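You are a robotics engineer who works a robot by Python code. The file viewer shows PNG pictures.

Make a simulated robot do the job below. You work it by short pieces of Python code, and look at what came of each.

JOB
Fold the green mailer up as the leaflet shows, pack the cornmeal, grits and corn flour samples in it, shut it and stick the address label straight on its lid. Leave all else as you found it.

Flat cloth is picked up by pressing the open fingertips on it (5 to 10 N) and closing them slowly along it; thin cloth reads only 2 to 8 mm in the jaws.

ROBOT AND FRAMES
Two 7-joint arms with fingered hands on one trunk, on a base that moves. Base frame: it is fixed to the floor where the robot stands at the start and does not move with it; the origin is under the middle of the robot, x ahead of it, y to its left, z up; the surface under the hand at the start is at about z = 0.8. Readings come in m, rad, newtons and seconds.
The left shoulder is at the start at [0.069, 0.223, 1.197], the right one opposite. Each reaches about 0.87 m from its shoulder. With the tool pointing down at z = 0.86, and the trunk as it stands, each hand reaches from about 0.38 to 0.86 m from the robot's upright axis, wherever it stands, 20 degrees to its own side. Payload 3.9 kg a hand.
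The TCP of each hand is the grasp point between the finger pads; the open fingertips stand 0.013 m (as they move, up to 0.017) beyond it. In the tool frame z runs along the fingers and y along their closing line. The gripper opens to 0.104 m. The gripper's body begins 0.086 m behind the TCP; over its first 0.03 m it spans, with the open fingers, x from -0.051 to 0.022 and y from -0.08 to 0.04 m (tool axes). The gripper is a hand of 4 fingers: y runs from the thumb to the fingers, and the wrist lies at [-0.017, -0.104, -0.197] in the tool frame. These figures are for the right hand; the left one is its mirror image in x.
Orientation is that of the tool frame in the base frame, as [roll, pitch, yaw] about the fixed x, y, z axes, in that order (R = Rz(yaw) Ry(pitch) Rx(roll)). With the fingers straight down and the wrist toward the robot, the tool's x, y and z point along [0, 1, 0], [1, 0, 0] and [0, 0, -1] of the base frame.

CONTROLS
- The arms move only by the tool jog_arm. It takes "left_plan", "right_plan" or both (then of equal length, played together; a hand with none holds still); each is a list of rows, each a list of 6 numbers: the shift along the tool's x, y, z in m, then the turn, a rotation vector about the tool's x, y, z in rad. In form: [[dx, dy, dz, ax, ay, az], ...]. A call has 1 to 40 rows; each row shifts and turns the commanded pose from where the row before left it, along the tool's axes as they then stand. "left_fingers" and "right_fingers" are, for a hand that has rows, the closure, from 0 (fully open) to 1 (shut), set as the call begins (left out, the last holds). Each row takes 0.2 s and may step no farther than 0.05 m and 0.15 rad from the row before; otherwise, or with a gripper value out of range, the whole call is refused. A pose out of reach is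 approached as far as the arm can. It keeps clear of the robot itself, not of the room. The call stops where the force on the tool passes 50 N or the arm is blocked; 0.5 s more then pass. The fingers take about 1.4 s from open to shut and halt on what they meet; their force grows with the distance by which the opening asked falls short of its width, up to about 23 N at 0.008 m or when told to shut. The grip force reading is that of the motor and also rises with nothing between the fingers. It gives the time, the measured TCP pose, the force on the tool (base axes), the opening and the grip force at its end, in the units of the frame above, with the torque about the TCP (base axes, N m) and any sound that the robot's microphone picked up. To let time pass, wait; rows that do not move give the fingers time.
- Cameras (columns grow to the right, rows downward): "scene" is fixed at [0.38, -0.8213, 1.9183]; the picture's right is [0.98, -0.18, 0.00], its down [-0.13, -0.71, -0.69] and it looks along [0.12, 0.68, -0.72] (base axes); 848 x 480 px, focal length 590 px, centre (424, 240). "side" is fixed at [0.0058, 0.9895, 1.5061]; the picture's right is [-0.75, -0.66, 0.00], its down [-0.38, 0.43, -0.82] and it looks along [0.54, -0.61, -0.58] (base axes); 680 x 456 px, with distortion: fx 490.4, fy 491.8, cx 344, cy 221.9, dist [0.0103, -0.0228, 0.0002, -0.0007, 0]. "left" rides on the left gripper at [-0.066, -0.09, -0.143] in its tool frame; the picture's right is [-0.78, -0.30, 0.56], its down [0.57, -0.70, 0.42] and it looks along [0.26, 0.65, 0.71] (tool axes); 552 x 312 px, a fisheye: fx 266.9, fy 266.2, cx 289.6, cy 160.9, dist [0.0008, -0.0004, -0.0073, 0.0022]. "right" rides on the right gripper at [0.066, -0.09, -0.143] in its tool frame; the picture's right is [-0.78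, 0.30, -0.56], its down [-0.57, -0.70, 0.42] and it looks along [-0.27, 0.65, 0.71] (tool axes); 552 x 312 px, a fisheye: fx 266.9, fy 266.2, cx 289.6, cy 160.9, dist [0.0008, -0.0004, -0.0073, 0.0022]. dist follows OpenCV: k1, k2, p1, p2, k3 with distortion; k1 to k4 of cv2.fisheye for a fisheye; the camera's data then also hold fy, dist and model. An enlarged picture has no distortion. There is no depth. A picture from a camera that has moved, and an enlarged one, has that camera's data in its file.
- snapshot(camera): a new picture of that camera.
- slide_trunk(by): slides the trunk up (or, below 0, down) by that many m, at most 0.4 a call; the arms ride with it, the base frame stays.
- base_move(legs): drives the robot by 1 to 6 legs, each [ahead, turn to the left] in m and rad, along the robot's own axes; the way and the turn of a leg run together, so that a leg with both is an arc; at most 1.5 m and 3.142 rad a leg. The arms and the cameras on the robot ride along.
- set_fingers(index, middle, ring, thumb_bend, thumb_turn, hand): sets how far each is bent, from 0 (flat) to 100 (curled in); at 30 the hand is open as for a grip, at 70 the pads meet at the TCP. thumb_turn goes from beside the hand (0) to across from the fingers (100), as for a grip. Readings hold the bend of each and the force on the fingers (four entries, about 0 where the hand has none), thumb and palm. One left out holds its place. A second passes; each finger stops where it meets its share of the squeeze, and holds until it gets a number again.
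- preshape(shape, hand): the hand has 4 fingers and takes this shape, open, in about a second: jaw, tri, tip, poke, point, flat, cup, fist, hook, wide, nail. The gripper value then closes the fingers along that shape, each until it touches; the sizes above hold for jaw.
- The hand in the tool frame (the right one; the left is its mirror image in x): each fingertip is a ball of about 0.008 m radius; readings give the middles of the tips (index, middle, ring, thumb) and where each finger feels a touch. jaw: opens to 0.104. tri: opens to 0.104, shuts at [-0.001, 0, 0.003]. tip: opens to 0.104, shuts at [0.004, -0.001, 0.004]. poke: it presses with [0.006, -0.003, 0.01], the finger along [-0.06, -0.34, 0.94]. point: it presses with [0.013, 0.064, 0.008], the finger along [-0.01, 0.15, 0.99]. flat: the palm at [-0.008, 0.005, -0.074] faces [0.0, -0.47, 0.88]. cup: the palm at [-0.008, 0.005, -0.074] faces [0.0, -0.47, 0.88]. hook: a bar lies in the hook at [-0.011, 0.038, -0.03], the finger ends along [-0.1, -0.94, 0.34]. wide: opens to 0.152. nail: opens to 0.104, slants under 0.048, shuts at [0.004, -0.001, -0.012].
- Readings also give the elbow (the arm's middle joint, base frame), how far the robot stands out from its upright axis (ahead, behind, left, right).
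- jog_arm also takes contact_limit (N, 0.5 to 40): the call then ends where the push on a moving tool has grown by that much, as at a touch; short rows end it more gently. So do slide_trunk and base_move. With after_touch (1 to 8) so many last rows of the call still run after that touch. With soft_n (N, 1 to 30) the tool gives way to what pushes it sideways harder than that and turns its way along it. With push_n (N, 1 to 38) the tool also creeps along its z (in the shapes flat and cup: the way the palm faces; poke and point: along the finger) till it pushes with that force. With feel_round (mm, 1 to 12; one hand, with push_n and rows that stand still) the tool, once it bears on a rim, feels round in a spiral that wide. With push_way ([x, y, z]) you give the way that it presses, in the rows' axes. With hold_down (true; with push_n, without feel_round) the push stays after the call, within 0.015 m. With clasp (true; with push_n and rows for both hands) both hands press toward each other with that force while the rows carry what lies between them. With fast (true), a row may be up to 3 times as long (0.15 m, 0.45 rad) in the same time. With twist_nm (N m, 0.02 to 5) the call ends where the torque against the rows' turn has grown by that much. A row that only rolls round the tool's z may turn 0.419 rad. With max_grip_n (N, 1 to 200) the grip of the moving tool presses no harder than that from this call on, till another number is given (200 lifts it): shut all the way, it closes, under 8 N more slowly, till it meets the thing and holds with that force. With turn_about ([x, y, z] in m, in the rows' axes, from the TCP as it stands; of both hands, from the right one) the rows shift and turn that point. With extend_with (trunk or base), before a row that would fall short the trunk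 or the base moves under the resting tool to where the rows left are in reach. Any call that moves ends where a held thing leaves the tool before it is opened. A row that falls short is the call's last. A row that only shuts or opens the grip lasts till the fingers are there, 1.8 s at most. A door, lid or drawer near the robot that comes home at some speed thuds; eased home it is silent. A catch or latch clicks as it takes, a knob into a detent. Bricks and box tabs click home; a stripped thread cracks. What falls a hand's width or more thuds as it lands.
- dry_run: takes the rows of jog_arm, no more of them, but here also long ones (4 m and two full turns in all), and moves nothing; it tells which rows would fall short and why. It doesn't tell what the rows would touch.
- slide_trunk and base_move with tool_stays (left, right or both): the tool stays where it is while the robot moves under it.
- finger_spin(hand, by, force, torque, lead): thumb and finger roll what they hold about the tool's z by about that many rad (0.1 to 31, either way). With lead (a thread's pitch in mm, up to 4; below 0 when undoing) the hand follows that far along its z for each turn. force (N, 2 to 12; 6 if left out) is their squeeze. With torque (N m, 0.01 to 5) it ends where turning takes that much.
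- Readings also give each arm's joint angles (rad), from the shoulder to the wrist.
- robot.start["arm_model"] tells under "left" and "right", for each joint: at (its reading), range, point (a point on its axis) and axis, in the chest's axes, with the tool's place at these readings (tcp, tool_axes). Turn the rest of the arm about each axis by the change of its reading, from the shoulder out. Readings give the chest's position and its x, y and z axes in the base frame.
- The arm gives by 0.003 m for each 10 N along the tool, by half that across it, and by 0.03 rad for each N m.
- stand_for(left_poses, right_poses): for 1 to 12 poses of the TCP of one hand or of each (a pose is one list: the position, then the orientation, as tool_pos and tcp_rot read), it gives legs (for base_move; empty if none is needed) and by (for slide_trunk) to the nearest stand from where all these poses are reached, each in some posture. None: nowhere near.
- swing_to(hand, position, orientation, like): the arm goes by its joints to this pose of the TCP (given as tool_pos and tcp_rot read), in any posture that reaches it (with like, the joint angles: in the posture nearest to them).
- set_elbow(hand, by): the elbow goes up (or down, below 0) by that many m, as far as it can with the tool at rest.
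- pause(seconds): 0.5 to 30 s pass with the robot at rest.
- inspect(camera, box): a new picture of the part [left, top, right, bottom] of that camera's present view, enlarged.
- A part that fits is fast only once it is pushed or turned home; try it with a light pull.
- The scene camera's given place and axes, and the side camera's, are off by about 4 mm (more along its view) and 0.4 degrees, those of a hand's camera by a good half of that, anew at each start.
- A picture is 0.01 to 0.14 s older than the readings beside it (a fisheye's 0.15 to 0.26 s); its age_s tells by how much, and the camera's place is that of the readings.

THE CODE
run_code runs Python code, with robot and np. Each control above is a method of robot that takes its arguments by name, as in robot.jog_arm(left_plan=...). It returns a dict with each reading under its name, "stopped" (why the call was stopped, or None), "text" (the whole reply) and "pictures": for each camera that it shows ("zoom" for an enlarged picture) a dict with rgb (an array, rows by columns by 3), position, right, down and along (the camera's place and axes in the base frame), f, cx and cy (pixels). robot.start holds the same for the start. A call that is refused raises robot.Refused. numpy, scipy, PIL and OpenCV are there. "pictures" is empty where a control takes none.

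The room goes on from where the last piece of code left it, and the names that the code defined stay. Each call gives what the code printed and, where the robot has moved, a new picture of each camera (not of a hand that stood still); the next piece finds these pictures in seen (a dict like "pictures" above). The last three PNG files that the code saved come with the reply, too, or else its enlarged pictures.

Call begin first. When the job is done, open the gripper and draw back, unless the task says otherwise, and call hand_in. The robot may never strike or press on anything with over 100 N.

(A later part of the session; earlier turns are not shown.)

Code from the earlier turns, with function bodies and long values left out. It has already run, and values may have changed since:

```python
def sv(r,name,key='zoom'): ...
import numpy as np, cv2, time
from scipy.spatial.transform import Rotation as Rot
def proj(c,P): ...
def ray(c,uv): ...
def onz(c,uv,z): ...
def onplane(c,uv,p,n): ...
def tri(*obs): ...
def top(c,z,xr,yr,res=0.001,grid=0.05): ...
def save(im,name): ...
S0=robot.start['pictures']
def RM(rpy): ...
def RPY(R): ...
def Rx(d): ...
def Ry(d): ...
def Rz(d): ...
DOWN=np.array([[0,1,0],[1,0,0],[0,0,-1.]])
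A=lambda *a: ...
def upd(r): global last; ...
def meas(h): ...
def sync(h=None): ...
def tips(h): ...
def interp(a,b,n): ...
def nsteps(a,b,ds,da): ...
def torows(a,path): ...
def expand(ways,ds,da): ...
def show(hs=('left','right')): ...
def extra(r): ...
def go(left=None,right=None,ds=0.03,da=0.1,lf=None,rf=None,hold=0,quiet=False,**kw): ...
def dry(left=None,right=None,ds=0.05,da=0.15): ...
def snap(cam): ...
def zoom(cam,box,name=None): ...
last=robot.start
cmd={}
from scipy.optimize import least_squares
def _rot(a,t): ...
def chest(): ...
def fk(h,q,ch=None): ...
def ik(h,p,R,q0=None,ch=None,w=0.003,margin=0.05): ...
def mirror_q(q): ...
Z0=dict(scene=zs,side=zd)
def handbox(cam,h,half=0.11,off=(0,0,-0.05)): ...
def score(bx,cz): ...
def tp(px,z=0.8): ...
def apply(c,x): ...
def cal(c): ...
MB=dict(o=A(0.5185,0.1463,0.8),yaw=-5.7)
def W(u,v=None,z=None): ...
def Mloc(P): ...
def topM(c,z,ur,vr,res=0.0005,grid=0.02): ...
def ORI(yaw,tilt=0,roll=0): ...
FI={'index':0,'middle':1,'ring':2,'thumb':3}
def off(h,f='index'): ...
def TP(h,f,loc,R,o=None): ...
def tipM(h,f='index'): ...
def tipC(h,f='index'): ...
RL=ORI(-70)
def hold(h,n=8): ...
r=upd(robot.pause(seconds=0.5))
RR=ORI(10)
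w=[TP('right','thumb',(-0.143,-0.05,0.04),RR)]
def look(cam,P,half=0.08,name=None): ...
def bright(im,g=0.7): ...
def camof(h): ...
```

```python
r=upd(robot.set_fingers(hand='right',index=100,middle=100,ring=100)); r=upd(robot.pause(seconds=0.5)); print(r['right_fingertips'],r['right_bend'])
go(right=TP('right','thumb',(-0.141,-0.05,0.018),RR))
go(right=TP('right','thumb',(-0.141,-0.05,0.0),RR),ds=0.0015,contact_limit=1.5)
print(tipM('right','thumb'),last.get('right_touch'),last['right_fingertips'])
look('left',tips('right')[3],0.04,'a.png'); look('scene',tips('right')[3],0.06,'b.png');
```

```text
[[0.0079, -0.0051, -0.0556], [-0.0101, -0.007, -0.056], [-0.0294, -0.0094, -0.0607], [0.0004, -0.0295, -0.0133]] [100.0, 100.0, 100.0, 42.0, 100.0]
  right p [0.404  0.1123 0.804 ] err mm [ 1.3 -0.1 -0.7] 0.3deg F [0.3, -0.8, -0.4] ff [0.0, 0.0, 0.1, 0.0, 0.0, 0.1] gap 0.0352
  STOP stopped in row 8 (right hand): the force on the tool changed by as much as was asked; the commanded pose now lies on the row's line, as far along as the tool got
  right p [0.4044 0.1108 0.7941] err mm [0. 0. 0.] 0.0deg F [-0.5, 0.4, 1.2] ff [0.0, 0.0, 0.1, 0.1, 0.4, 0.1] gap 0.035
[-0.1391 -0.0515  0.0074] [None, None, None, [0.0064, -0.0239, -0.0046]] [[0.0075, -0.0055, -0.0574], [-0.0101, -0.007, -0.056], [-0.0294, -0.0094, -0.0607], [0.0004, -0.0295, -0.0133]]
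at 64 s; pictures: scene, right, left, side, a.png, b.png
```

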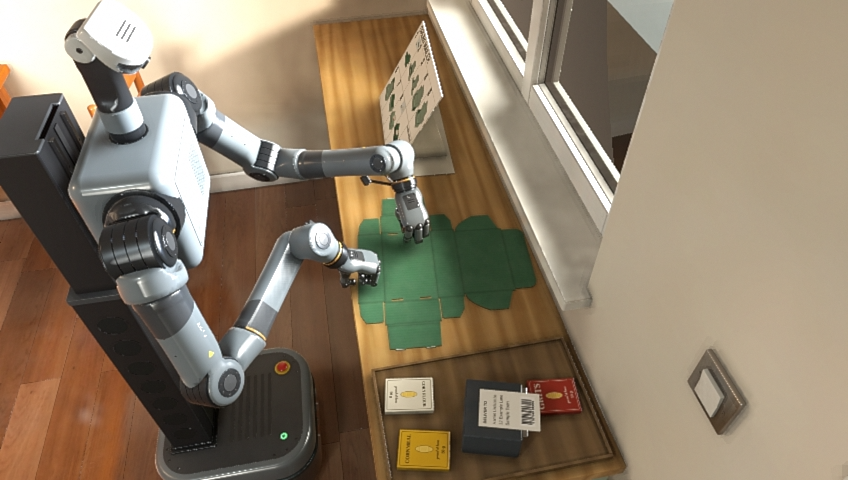

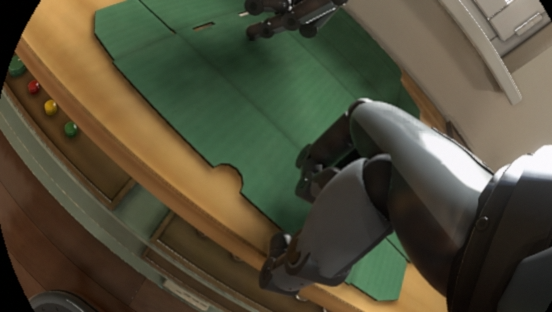

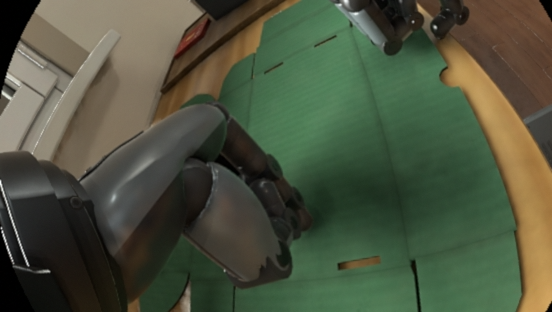

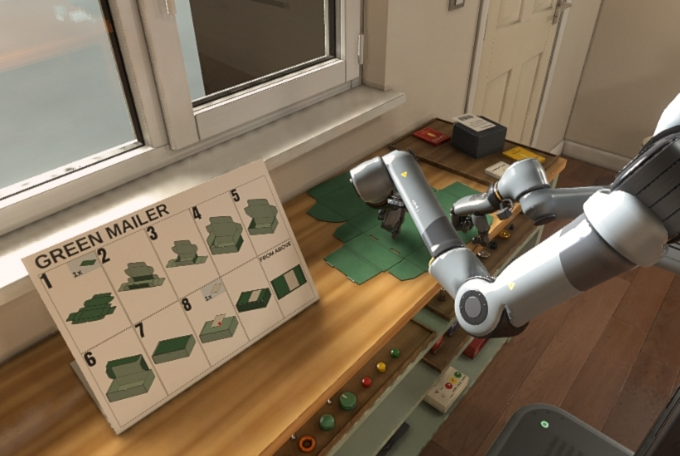

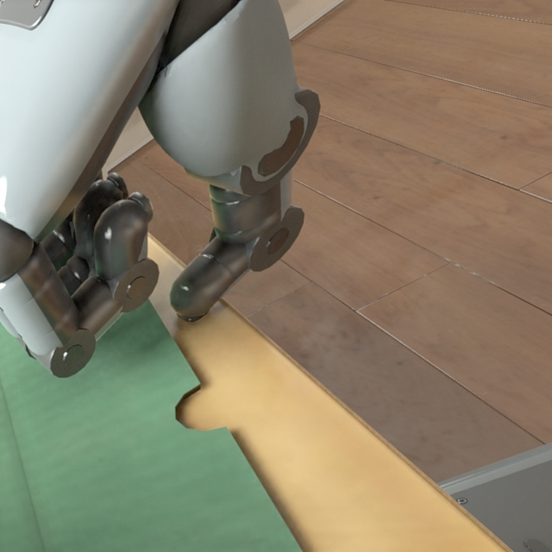

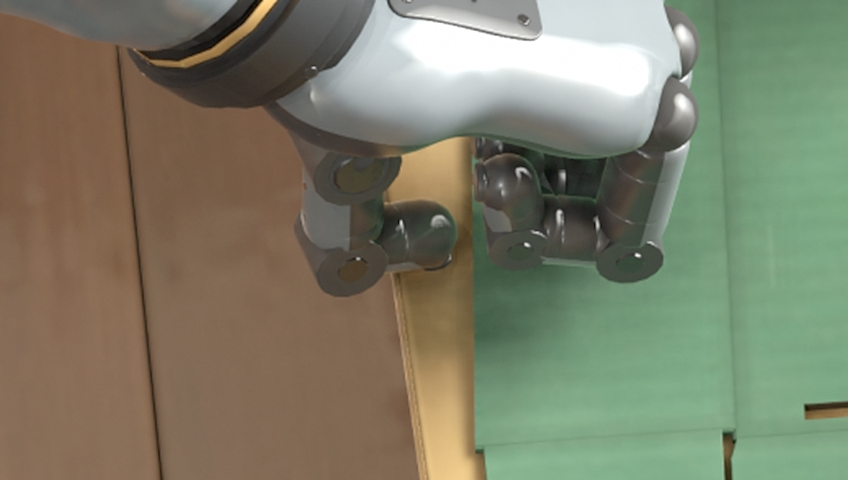

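```python
def dM(du,dv,dz): return Rz(MB['yaw'])@A(du,dv,dz)
def rel(h,du=0,dv=0,dz=0): return (cmd[h][0]+dM(du,dv,dz),cmd[h][1])
def FM(h): return np.round(np.array(last[h+'_wrist_force'])@Rz(MB['yaw']),1)
for i in range(4):
    go(right=rel('right',0.003),ds=0.001,push_n=2,quiet=True)
    print(tipM('right','thumb'),FM('right'),last['right_finger forces'],last.get('right_touch'),FM('left'),extra(last))
    if abs(FM('right')[0])>4: break
look('left',tips('right')[3],0.04,'a.png'); look('scene',tips('right')[3],0.06,'b.png');
```

```text
[-0.1377 -0.0509  0.0086] [-0.8  1.1  2.2] [0.0, 0.0, 0.0, 0.1, 2.4, 0.0] [None, None, None, [0.005, -0.0258, -0.0049]] [ 0.6 -0.   7.2] 
[-0.1343 -0.0499  0.0089] [-1.3  0.1  1.9] [0.1, 0.0, 0.1, 0.1, 3.3, 0.1] [None, None, None, [0.0036, -0.0248, -0.0041]] [ 0.5 -1.3  7.3] 
[-0.1336 -0.0504  0.0092] [-4.1 -1.   3. ] [0.1, 0.1, 0.0, 0.0, 5.7, 0.0] [None, None, None, [0.0009, -0.0254, -0.0051]] [1.1 0.4 7. ]
at 67 s; pictures: scene, right, side, a.png, b.png
```

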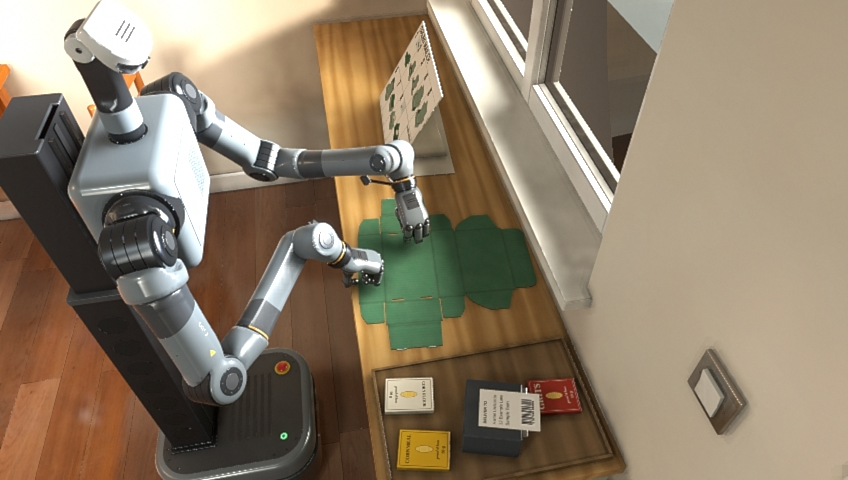

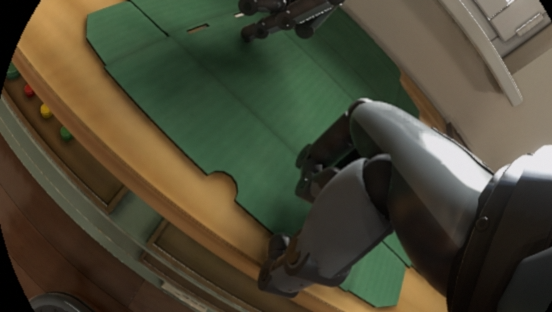

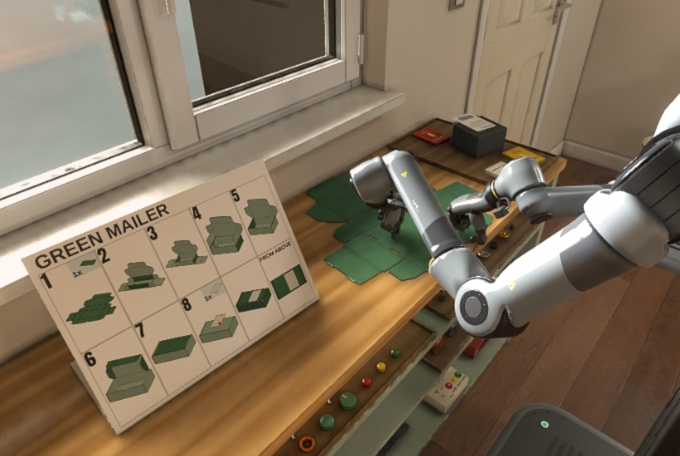

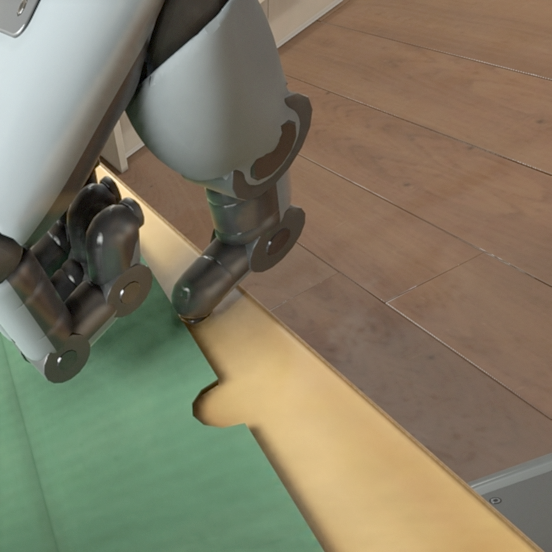

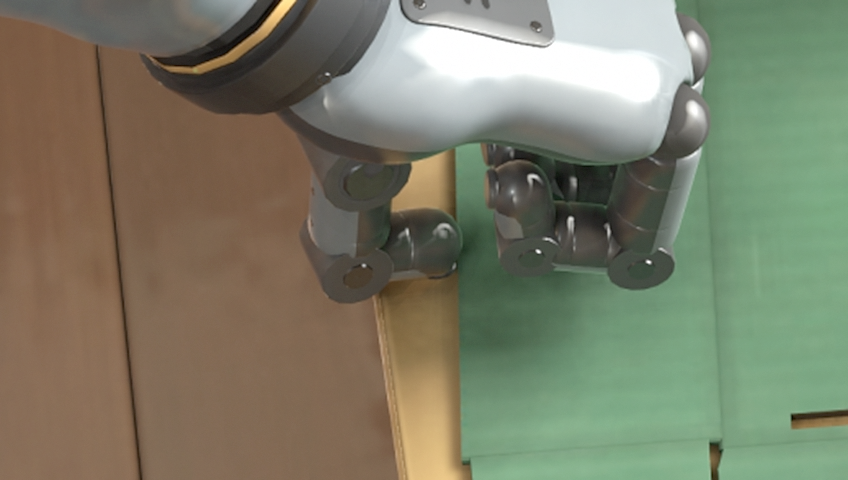

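```python
for i in range(3):
    go(right=rel('right',0.0005,0,0.003),ds=0.001,quiet=True,hold=2)
    print(tipM('right','thumb'),FM('right'),last['right_finger forces'],last.get('right_touch'),last['right_fingertips'][3],FM('left'),extra(last))
look('left',tips('right')[3],0.04,'a.png'); look('scene',tips('right')[3],0.06,'b.png');
```

```text
[-0.1329 -0.051   0.0119] [-0.6  0.  -0.2] [0.0, 0.0, 0.0, 0.0, 1.2, 0.0] [None, None, None, [-0.0036, -0.0244, -0.005]] [0.0011, -0.0311, -0.013] [ 0.4 -1.8  8.7] 
[-0.1307 -0.0505  0.0141] [0.2 1.  0.3] [0.1, 0.1, 0.1, 0.0, 0.0, 0.0] None [0.0009, -0.0299, -0.0129] [0.9 0.9 8.3] 
[-0.1313 -0.0496  0.0168] [-0.8 -0.4 -0.6] [0.0, 0.1, 0.0, 0.1, 0.1, 0.1] None [0.0009, -0.0299, -0.0129] [ 0.  -0.4  7.7]
at 72 s; pictures: scene, right, side, a.png, b.png
```

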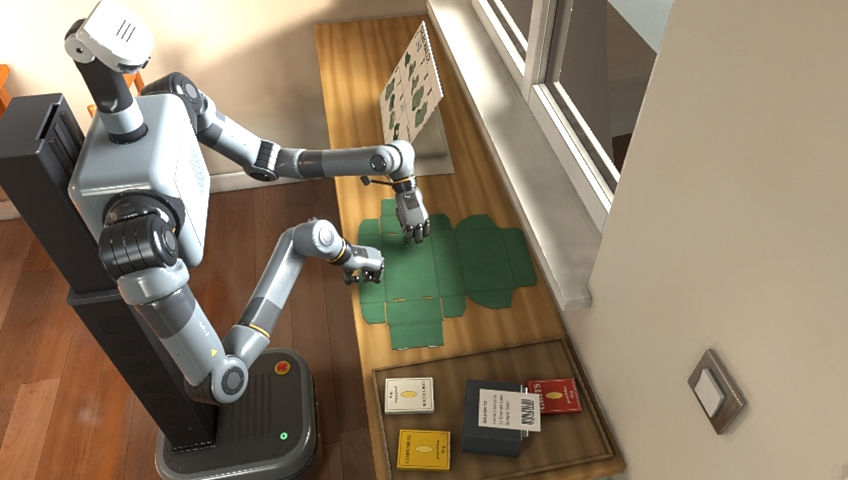

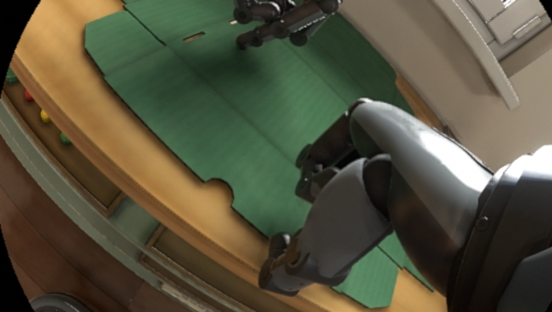

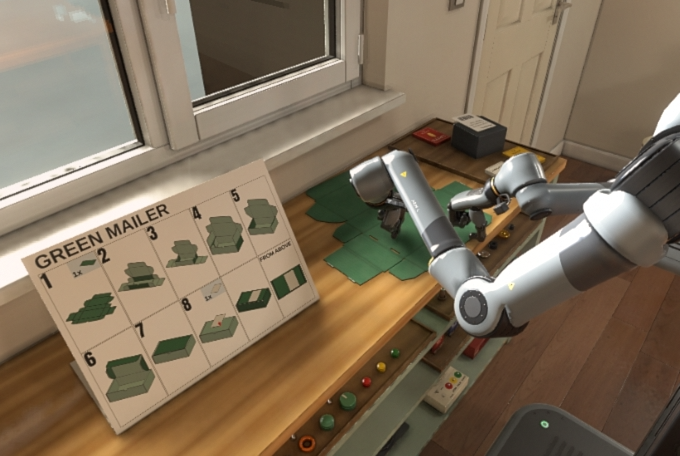

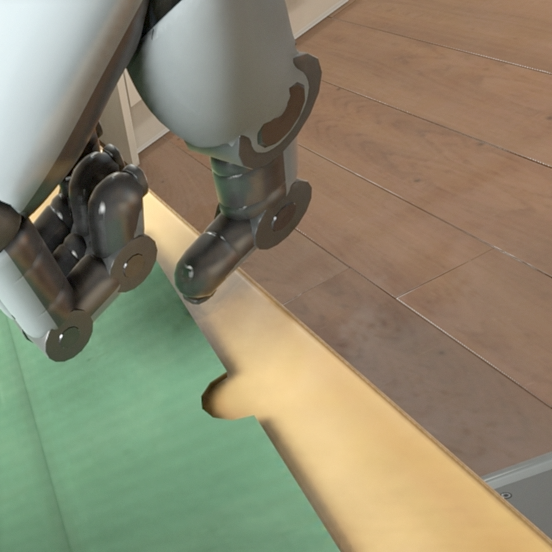

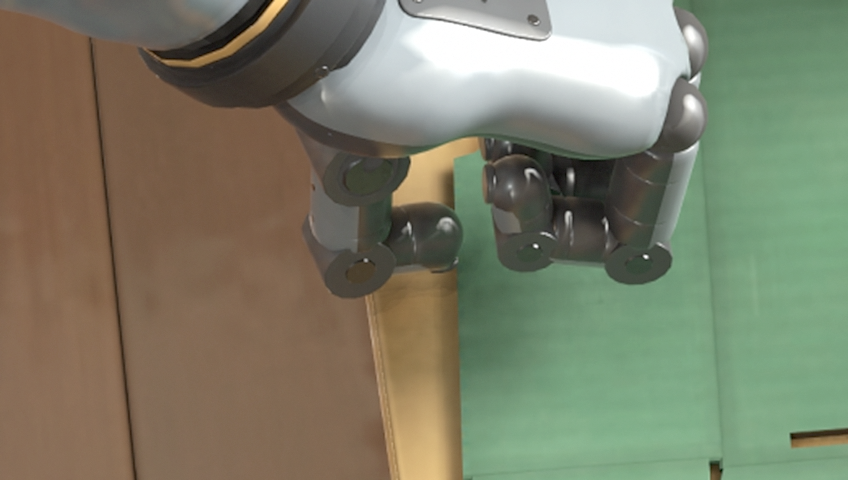

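```python
z=look('left',tips('right')[3],0.02,'a.png')
p,R=meas('right')
z2=look('left',tips('right')[3],0.04)
for uv,x in [((193,281),0.001),((287,215),0.012),((199,300),0.005),((133,264),0.02),((68,336),0.02)]:
    P=onplane(z2,uv,p+R@A(x,0,0),R[:,0]); print(np.round(R.T@(P-p),4))
zs=look('scene',W(0.05,0,0),0.2)
save(topM(zs,0.002,(-0.14,0.33),(-0.27,0.27)),'b.png')
```

```text
[ 0.001  -0.0242 -0.0108]
[ 0.012  -0.0474 -0.0214]
[ 0.005  -0.0236 -0.0053]
[ 0.02   -0.0008 -0.0442]
[ 0.02    0.0225 -0.0355]
at 72 s; pictures: a.png, b.png
```

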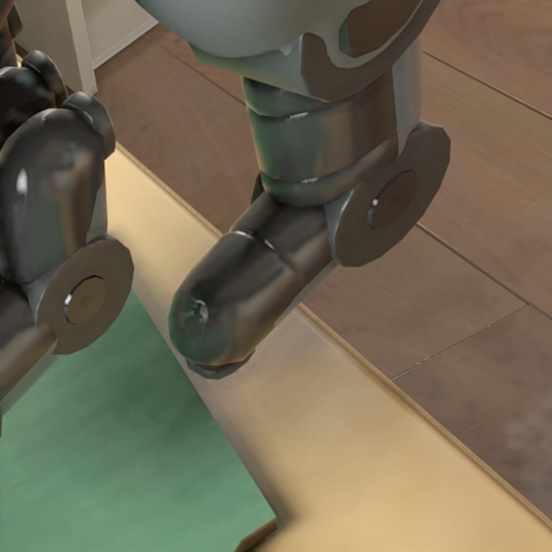

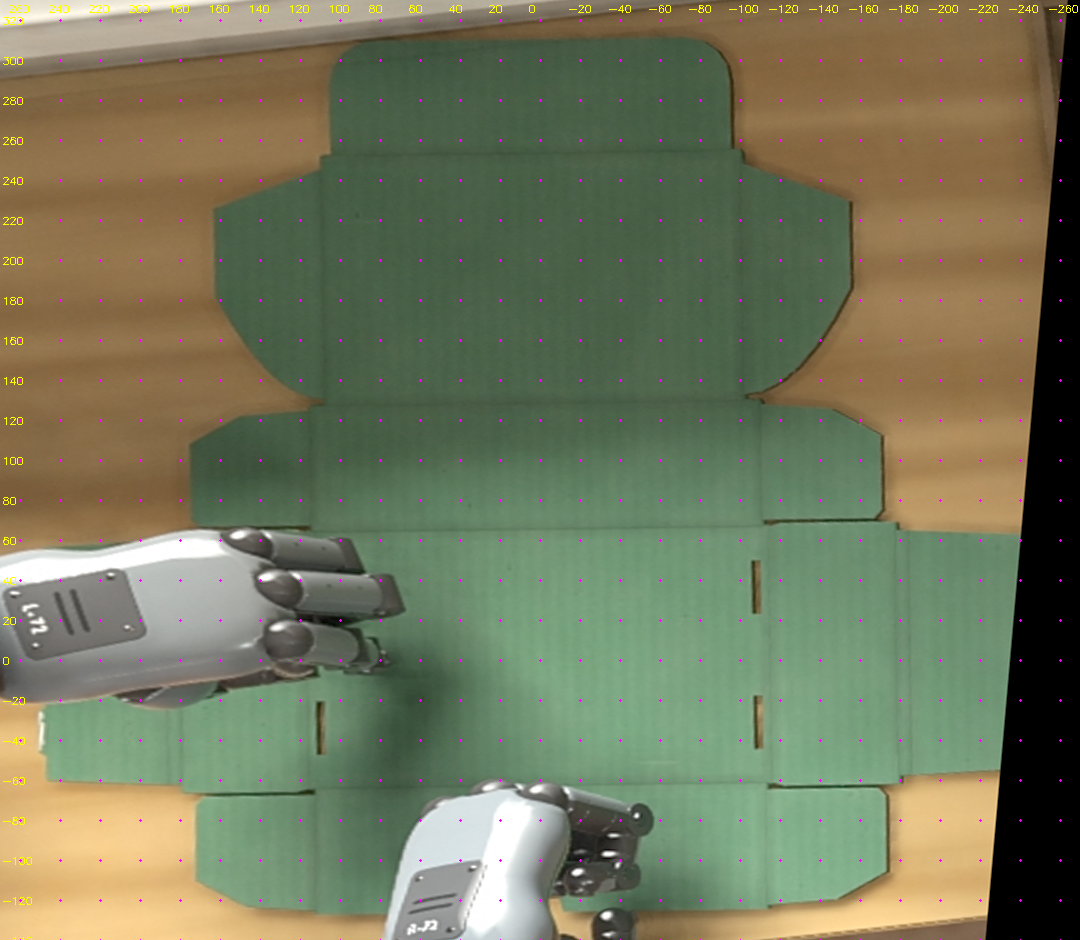

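```python
MB['yaw']=-4.85; MB['o']=A(0.520,0.1462,0.8)
RR=ORI(3,-12)
w=[TP('right','thumb',(-0.142,-0.05,0.025),cmd['right'][1]),TP('right','thumb',(-0.140,0.04,0.02),RR)]
print(dry(right=w))
go(right=w)
go(right=TP('right','thumb',(-0.140,0.04,0.0),RR),ds=0.0015,contact_limit=1.5)
print(tipM('right','thumb'),last.get('right_touch'),last['right_fingertips'],last['right_joint angles'])
look('left',tips('right')[3],0.03,'a.png');
```

```text
every row is in reach
right fingertips at the last pose, as now bent (base frame): [[0.401, 0.205, 0.867], [0.398, 0.186, 0.866], [0.394, 0.167, 0.87], [0.385, 0.199, 0.819]]
  right p [0.4175 0.1971 0.8128] err mm [ 1.7  1.1 -0.8] 0.5deg F [-0.5, 0.5, 0.1] ff [0.0, 0.0, 0.0, 0.1, 0.1, 0.1] gap 0.0353
  STOP stopped in row 10 (right hand): the force on the tool changed by as much as was asked; the commanded pose now lies on the row's line, as far along as the tool got
  right p [0.4175 0.1954 0.803 ] err mm [0. 0. 0.] 0.0deg F [-0.3, -0.1, 0.5] ff [0.1, 0.0, 0.1, 0.0, 0.5, 0.0] gap 0.0347
[-0.1369  0.04    0.0095] [None, None, None, [0.0051, -0.032, -0.005]] [[0.0075, -0.0055, -0.0574], [-0.0101, -0.007, -0.056], [-0.0294, -0.0094, -0.0607], [0.001, -0.0286, -0.0126]] [0.218, 0.227, -1.131, 1.812, -0.52, -1.414, 1.279]
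at 77 s; pictures: scene, right, side, a.png
```

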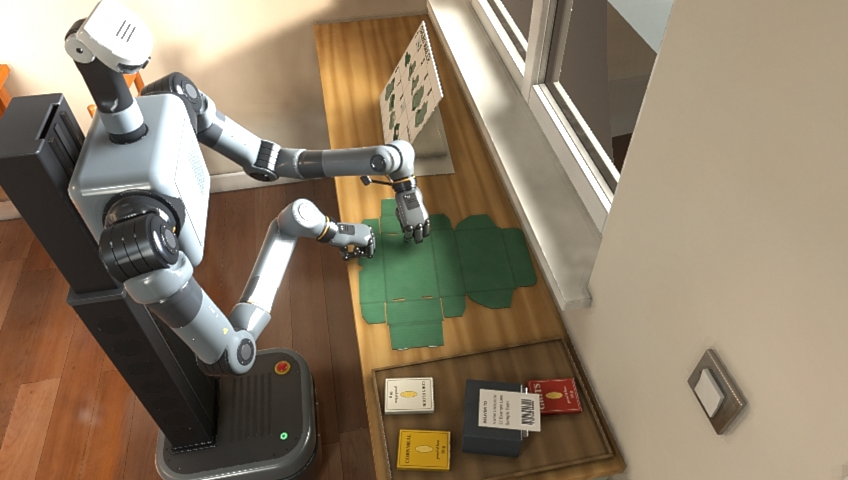

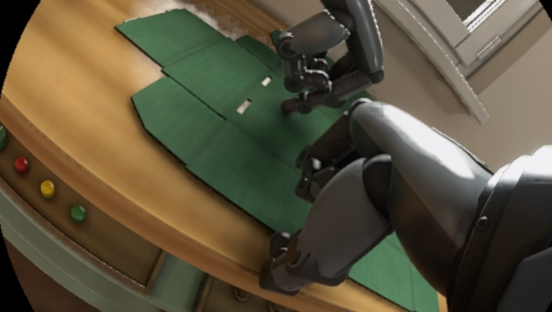

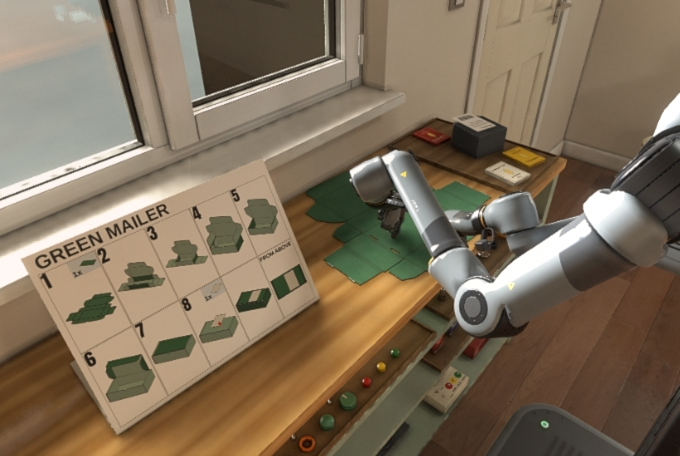

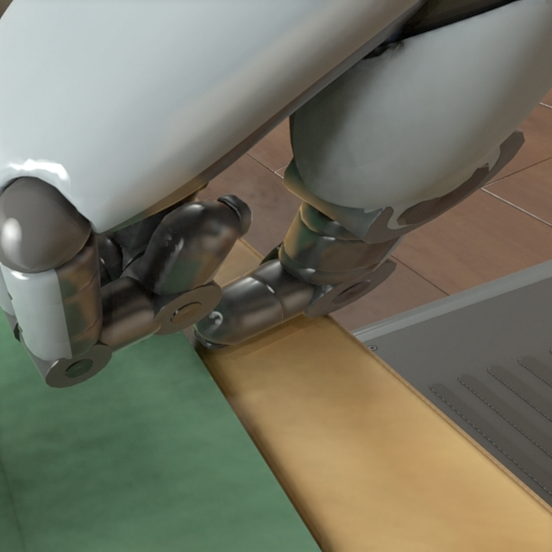

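```python
RR=ORI(0,-5)
go(right=TP('right','thumb',(-0.139,0.045,0.013),RR),quiet=True)
go(right=TP('right','thumb',(-0.139,0.045,0.0),RR),ds=0.001,contact_limit=1.5,quiet=True)
def st(h,f): print(np.round(tipM(h,f)*1000,1),FM(h),last[h+'_finger forces'],last.get(h+'_touch'),last[h+'_fingertips'][FI[f]],extra(last))
st('right','thumb')
for i in range(6):
    go(right=rel('right',0.002),ds=0.0007,push_n=2.5,push_way=[float(x) for x in RR.T@A(0,0,-1)],quiet=True)
    st('right','thumb')
    if abs(FM('right')[0])>5.5: break
look('left',tips('right')[3],0.03,'a.png');
```

```text
[-139.5   46.2    8. ] [-0.3  0.6 -0.3] [0.0, 0.1, 0.1, 0.1, 0.0, 0.1] None [0.0009, -0.0299, -0.0133] 
[-140.7   46.1    8.1] [-0.7 -0.4  3.1] [0.0, 0.0, 0.0, 0.0, 3.0, 0.1] [None, None, None, [0.0026, -0.0311, -0.0047]] [0.0009, -0.0299, -0.0133] 
[-136.8   46.4    8.8] [-1.3  0.7  1.5] [0.1, 0.0, 0.0, 0.0, 1.8, 0.0] [None, None, None, [0.0036, -0.0324, -0.0043]] [0.0009, -0.0299, -0.0133] 
[-134.4   45.5    8.4] [-0.2  0.5  2.8] [0.1, 0.1, 0.0, 0.0, 1.8, 0.0] [None, None, None, [0.0026, -0.0325, -0.0047]] [0.0009, -0.0299, -0.0133] 
[-133.6   46.5    9. ] [-2.1 -0.4  1.5] [0.0, 0.1, 0.0, 0.0, 3.7, 0.0] [None, None, None, [0.0001, -0.0294, -0.0049]] [0.0009, -0.0299, -0.0133] 
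[-132.7   46.7    9.4] [-3.9 -0.9  3.2] [0.0, 0.1, 0.1, 0.0, 5.4, 0.1] [None, None, None, [-0.0017, -0.028, -0.005]] [0.0015, -0.031, -0.0135] 
[-133.5   45.2    9.3] [-3.7 -0.8  1.1] [0.0, 0.0, 0.0, 0.0, 4.5, 0.0] [None, None, None, [-0.0011, -0.0284, -0.0043]] [0.0001, -0.0327, -0.0127]
at 85 s; pictures: scene, right, left, side, a.png
```

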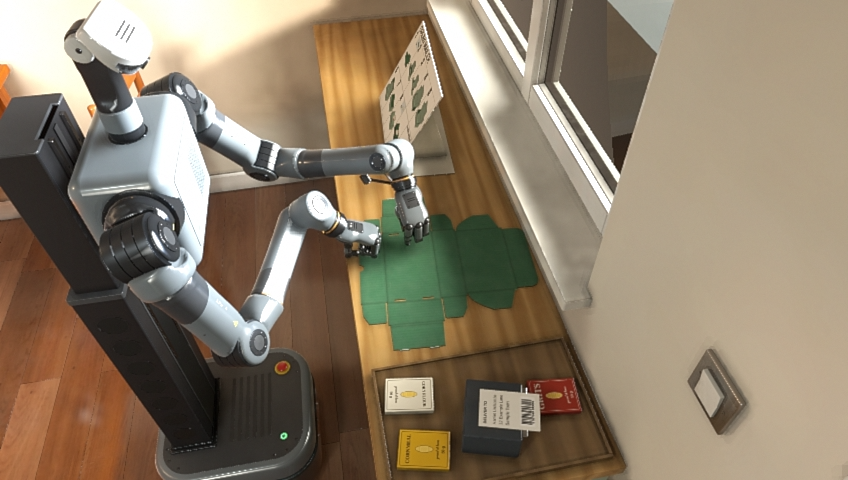

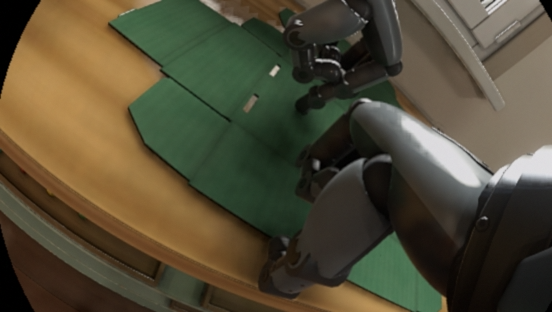

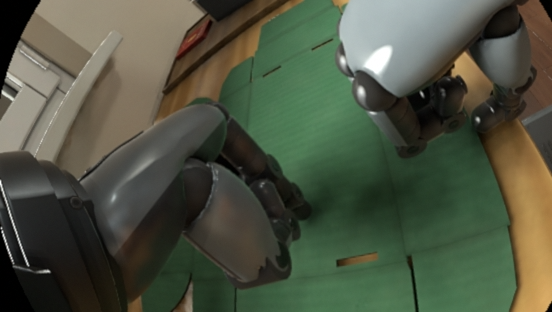

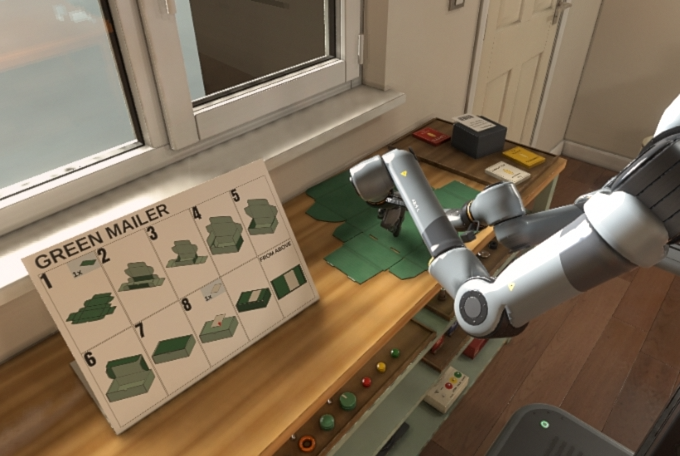

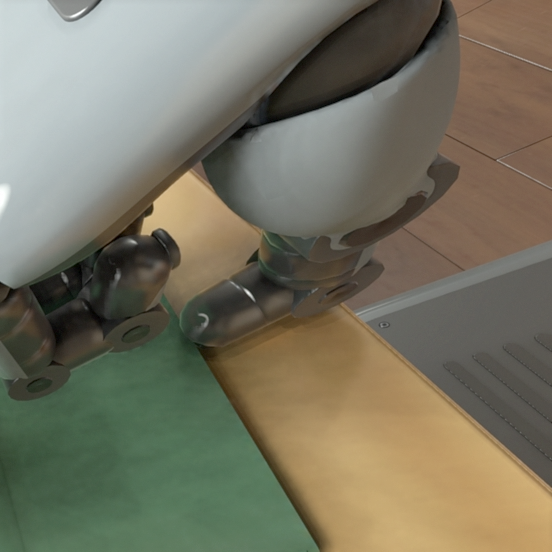

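```python
for i in range(4):
    go(right=rel('right',0.0008+0.0003*i,0,0.003),ds=0.001,quiet=True,hold=2)
    st('right','thumb')
    if last['right_finger forces'][4]<0.5: break
look('left',tips('right')[3],0.03,'a.png');
```

```text
[-129.6   45.1    8.7] [-4.3 -0.9  0.6] [0.0, 0.0, 0.0, 0.1, 4.3, 0.0] [None, None, None, [-0.0047, -0.0245, -0.0037]] [0.0001, -0.0317, -0.0118] 
[-128.5   44.5   12.1] [-3.4 -0.6 -0.8] [0.0, 0.0, 0.0, 0.0, 3.7, 0.1] [None, None, None, [-0.0051, -0.0252, -0.0038]] [-0.0001, -0.0312, -0.0118] 
[-127.8   44.1   14.3] [-5.5 -0.2 -0.4] [0.1, 0.1, 0.0, 0.0, 4.8, 0.1] [None, None, None, [-0.0051, -0.0256, -0.0041]] [-0.0009, -0.0315, -0.0121] 
[-122.1   46.7   19. ] [0.2 0.4 0.6] [0.0, 0.1, 0.0, 0.0, 0.0, 0.0] None [0.0018, -0.0295, -0.0124]
at 91 s; pictures: scene, right, side, a.png
```

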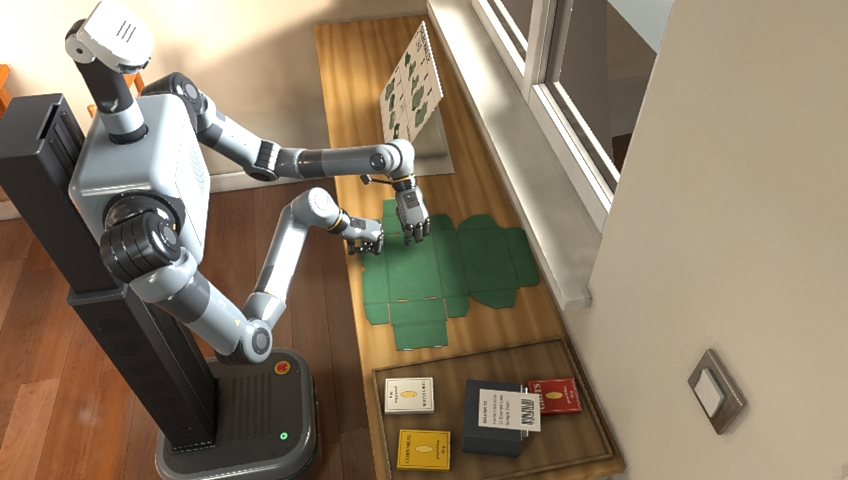

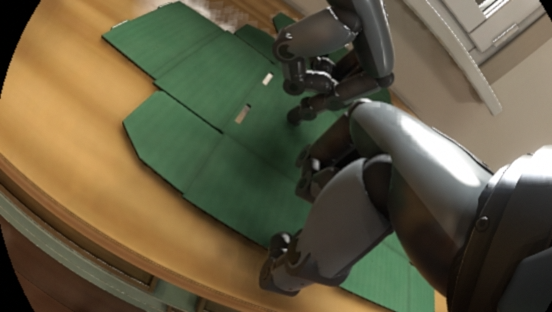

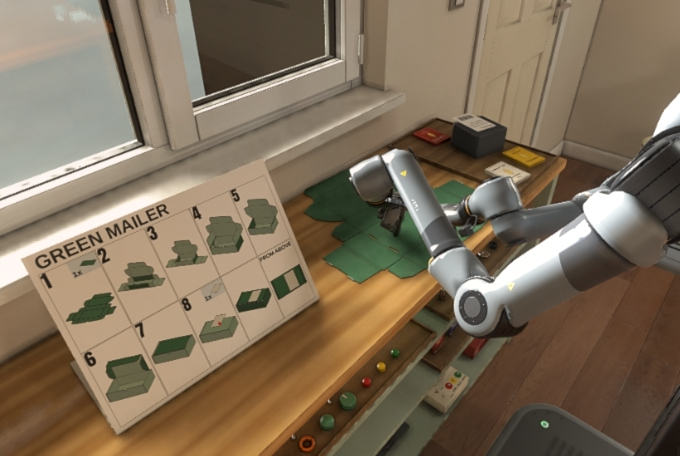

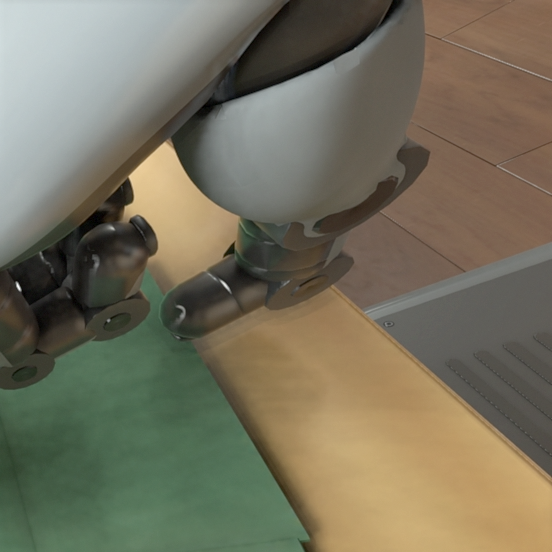

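```python
model = r'''
def _T(axis,pt,deg):
    R=Rot.from_rotvec(np.radians(deg)*np.array(axis,float)).as_matrix(); T=np.eye(4); T[:3,:3]=R; T[:3,3]=np.array(pt)-R@np.array(pt); return T
HZ=1.5
ANG=dict(front=0,back=0,lid=0,tuck=0,**{k+s:0 for k in('fe','be','lf','so','st','si') for s in 'LR'})
def frames(a=None):
    a={**ANG,**(a or {})}; T={'base':np.eye(4)}
    T['front']=_T((0,1,0),(-64.3,0,HZ),a['front']); T['back']=_T((0,-1,0),(64.3,0,HZ),a['back'])
    T['lid']=T['back']@_T((0,-1,0),(127.5,0,HZ),a['lid']); T['tuck']=T['lid']@_T((0,-1,0),(252,0,HZ),a['tuck'])
    for s,g in(('L',1),('R',-1)):
        T['fe'+s]=T['front']@_T((g,0,0),(0,g*112.5,HZ),a['fe'+s]); T['be'+s]=T['back']@_T((g,0,0),(0,g*112.5,HZ),a['be'+s])
        T['lf'+s]=T['lid']@_T((g,0,0),(0,g*105.5,HZ),a['lf'+s])
        T['so'+s]=_T((g,0,0),(0,g*115.5,HZ),a['so'+s]); T['st'+s]=T['so'+s]@_T((g,0,0),(0,g*179.5,HZ),a['st'+s]); T['si'+s]=T['st'+s]@_T((g,0,0),(0,g*185.8,HZ),a['si'+s])
    return T
POLY={'base':[(-64.3,-115.5),(64.3,-115.5),(64.3,115.5),(-64.3,115.5)],
 'front':[(-64.3,-112.5),(-64.3,112.5),(-127,112.5),(-127,10),(-120,7),(-117,0),(-120,-7),(-127,-10),(-127,-112.5)],
 'back':[(64.3,-112.5),(64.3,112.5),(127.5,112.5),(127.5,-112.5)],
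 'lid':[(127.5,-105.5),(127.5,105.5),(252,105.5),(252,-105.5)],
 'tuck':[(252,-100.5),(252,100.5),(289,100.5),(303,94.5),(309,80.5),(309,-80.5),(303,-94.5),(289,-100.5)]}
for s,g in(('L',1),('R',-1)):
    m=lambda L:[(u,g*v) for u,v in L]
    e=[(67,112.5),(67,168),(71,172.5),(109,172.5),(123,147),(125,112.5)]
    POLY['be'+s]=m(e); POLY['fe'+s]=m([(-u,v) for u,v in e])
    POLY['lf'+s]=m([(130,105.5),(135,122),(150,139),(182,159.5),(226,159.5),(245,105.5)])
    POLY['so'+s]=m([(-65.5,115.5),(65.5,115.5),(65.5,179.5),(-65.5,179.5)])
    POLY['st'+s]=m([(-61,179.5),(61,179.5),(61,185.8),(-61,185.8)])
    POLY['si'+s]=m([(-61,185.8),(61,185.8),(58,247),(-58,247)])
def PP(panel,u,v,n=0,a=None):
    return (frames(a)[panel]@A(u,v,HZ+n,1))[:3]/1000
def overlay(c,a=None,only=None,col=(255,0,255),g=0.7):
    c=cal(c); im=bright(c['rgb'],g).copy(); T=frames(a)
    polys=[(k,v) for k,v in POLY.items() if only is None or k in only]+[('base',[(s*20,t*107.5),(s*47,t*107.5),(s*47,t*111.5),(s*20,t*111.5)]) for s in(1,-1) for t in(1,-1)]
    for k,pl in polys:
        pts=[]
        for i in range(len(pl)):
            p,q=A(*pl[i]),A(*pl[(i+1)%len(pl)]); n=max(2,int(np.linalg.norm(q-p)/5))
            pts+=[p+(q-p)*j/n for j in range(n)]
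        pts=np.array(pts); X=W((np.c_[pts,np.full(len(pts),HZ),np.ones(len(pts))]@T[k].T)[:,:3]/1000)
        ok=((X-c['position'])@c['along'])>0.01
        for u in proj(c,X[ok]):
            if -10<u[0]<2000 and -10<u[1]<2000: cv2.circle(im,(int(round(u[0]*4)),int(round(u[1]*4))),4,col,-1,cv2.LINE_AA,2)
    return im
def fit(obs,free,setit=True):
    # obs: (camera, pixel, panel, u, v)
    def get(k): return MB['o'][0]*1000 if k=='x' else MB['o'][1]*1000 if k=='y' else MB['yaw'] if k=='yaw' else ANG[k]
    def put(x):
        for k,v in zip(free,x):
            if k=='x': MB['o'][0]=v/1000
            elif k=='y': MB['o'][1]=v/1000
            elif k=='yaw': MB['yaw']=float(v)
            else: ANG[k]=float(v)
    x0=np.array([get(k) for k in free],float)
    def f(x):
        put(x); out=[]
        for c,uv,pn,u,v in obs:
            c=cal(c); P=W(PP(pn,u,v)); out.append(np.cross(P-c['position'],ray(c,uv))*1000)
        return np.r_[np.concatenate(out),0.001*(x-x0)]
    s=least_squares(f,x0,diff_step=None,x_scale=1.0); put(s.x if setit else x0)
    print('fit',{k:round(float(v),1) for k,v in zip(free,s.x)},'res mm',np.round(np.linalg.norm(s.fun[:3*len(obs)].reshape(-1,3),axis=1),1))
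'''
open('model.py','w').write(model); exec(model)
go(left=rel('left',0,0,0.03),right=rel('right',0,0,0.03),quiet=True)
go(left=(W(-0.05,0.16,0.09),ORI(-40)),right=(W(-0.08,-0.16,0.09),ORI(40)))
for h in('left','right'): upd(robot.preshape(shape='point',hand=h))
upd(robot.pause(seconds=1.0)); print(last['left_fingertips'],last['right_fingertips'])
zs=look('scene',W(0.07,0,0),0.22); save(overlay(zs),'a.png')
```

```text
left p [0.4845 0.3093 0.8845] err mm [ 0.8 -0.6 -5.5] 0.2deg F [-0.8, 0.5, 0.5] ff [0.0, 0.0, 0.0, 0.0, 0.1, 0.0] gap 0.0001
  right p [ 0.4291 -0.0062  0.8872] err mm [ 2.3  0.3 -2.8] 0.3deg F [0.3, -0.1, -0.1] ff [0.0, 0.0, 0.1, 0.1, 0.1, 0.0] gap 0.0348
[[-0.0127, 0.0626, 0.0], [0.0109, -0.0071, -0.0561], [0.0297, -0.0095, -0.0614], [-0.0176, 0.0297, -0.0267]] [[0.0131, 0.0626, 0.0002], [-0.0105, -0.0072, -0.0558], [-0.0303, -0.0099, -0.0615], [0.0182, 0.0299, -0.0259]]
at 98 s; pictures: scene, right, left, side, a.png
```

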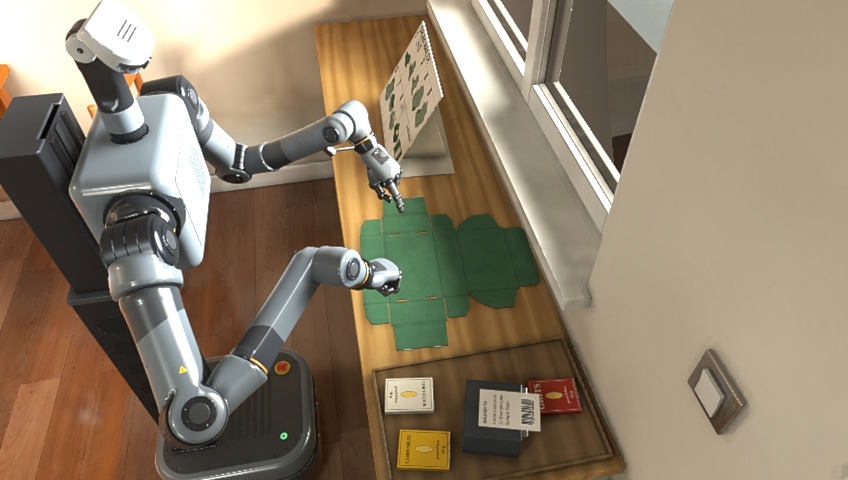

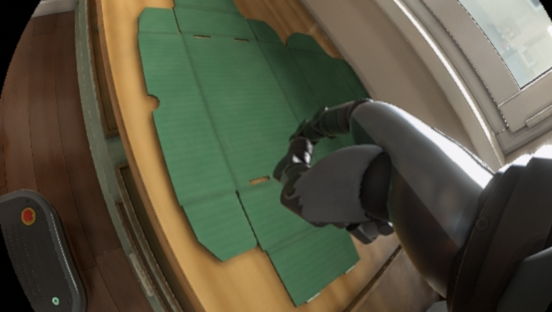

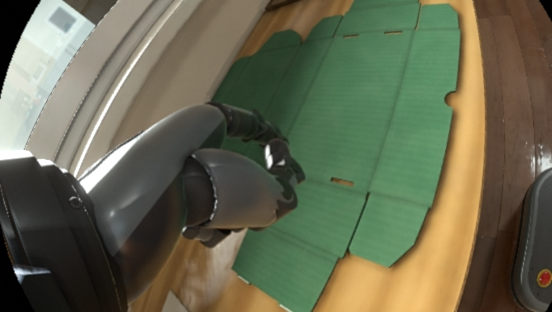

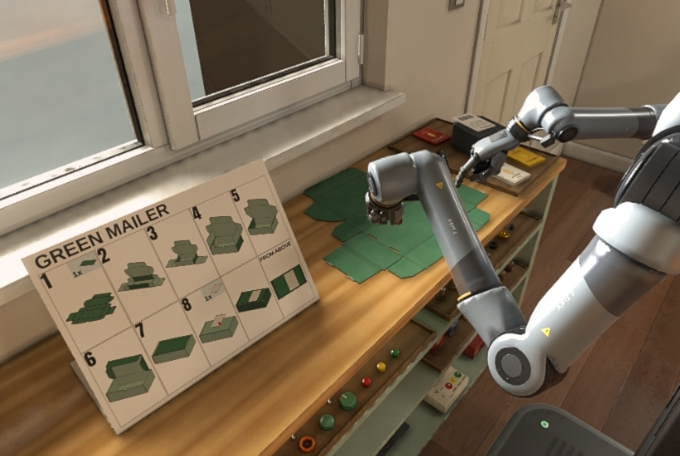

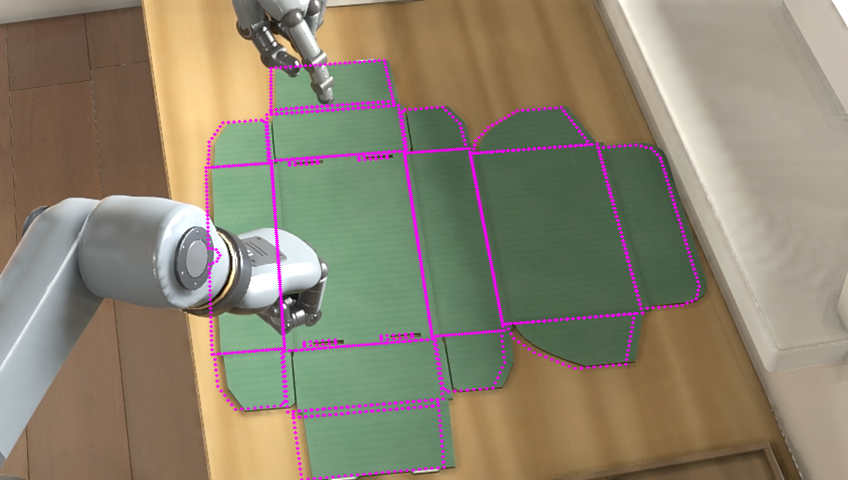

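```python
zs_=zs
fit([(zs,(455,466),'siR',58,-247),(zs,(306,403),'soR',-65.5,-179.5)][:1]+[(zs,(327,342),'base',-33.5,-109.5),(zs,(404,336),'base',33.5,-109.5),(zs,(377,157),'base',33.5,109.5),(zs,(389,60),'siL',58,247),(zs,(635,363),'lfR',226,-159.5),(zs,(569,107),'lfL',226,159.5)],['x','y','yaw'])
_go=go
def go(left=None,right=None,free=True,**kw):
    r=_go(left=left,right=right,**kw)
    if free and not r['stopped'] and not any(k in kw for k in('push_n','soft_n')):
        for h,w in(('left',left),('right',right)):
            if w is not None and np.linalg.norm(r[h+'_wrist_force'])<1.8 and max(r[h+'_finger forces'])<0.4:
                p,R=meas(h); e=p-cmd[h][0]; k=np.where(np.abs(e)>0.003,0.85,0.3)
                rv=Rot.from_matrix(cmd[h][1].T@R).as_rotvec(); kr=0.85 if np.linalg.norm(rv)>0.015 else 0.3
                cmd[h]=(cmd[h][0]+k*e,cmd[h][1]@Rot.from_rotvec(kr*rv).as_matrix())
    return r
sync()
RL=ORI(-40,-8); RR=ORI(40,-8)
go(left=TP('left','index',(0.0,0.085,0.03),RL),right=TP('right','index',(0.0,-0.085,0.03),RR))
go(left=TP('left','index',(0.0,0.085,0.016),RL),right=TP('right','index',(0.0,-0.085,0.016),RR))
for h,g,R in(('left',1,RL),('right',-1,RR)):
    go(**{h:TP(h,'index',(0.0,g*0.085,0.004),R)},ds=0.001,contact_limit=2,quiet=True); st(h,'index')
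```

```text
fit {'x': 527.0, 'y': 144.8, 'yaw': -4.6} res mm [1.2 1.1 0.6 2.1 0.4 0.8 2.2]
  left p [0.498  0.2831 0.8202] err mm [-0.5  1.  -1.1] 0.3deg F [-0.1, -0.5, 0.2] ff [0.0, 0.0, 0.1, 0.0, 0.1, 0.1] gap 0.0959
  right p [0.4769 0.0139 0.8213] err mm [-0.3  0.5 -0.2] 0.4deg F [-0.9, -0.5, 0.4] ff [0.0, 0.0, 0.0, 0.1, 0.1, 0.0] gap 0.0961
  left p [0.4998 0.2843 0.8073] err mm [1.3 2.2 0. ] 0.3deg F [0.3, 0.6, 0.6] ff [0.1, 0.1, 0.0, 0.0, 0.0, 0.0] gap 0.0959
  right p [0.4771 0.0138 0.8095] err mm [-0.1  0.4  2. ] 0.4deg F [1.0, -0.4, 1.1] ff [0.1, 0.1, 0.0, 0.0, 0.1, 0.1] gap 0.0961
[ 1.3 84.9 10. ] [-1.7  1.9  2.1] [2.0, 0.0, 0.1, 0.0, 0.0, 0.0] [[-0.0125, 0.0623, 0.0064], None, None, None] [-0.0127, 0.0626, 0.0] 
[  0.5 -84.9   9.2] [ 0.2 -0.2  1.9] [1.9, 0.0, 0.1, 0.0, 0.1, 0.0] [[0.0136, 0.0622, 0.0053], None, None, None] [0.0131, 0.0626, 0.0002]
at 106 s; pictures: scene, right, left, side
```

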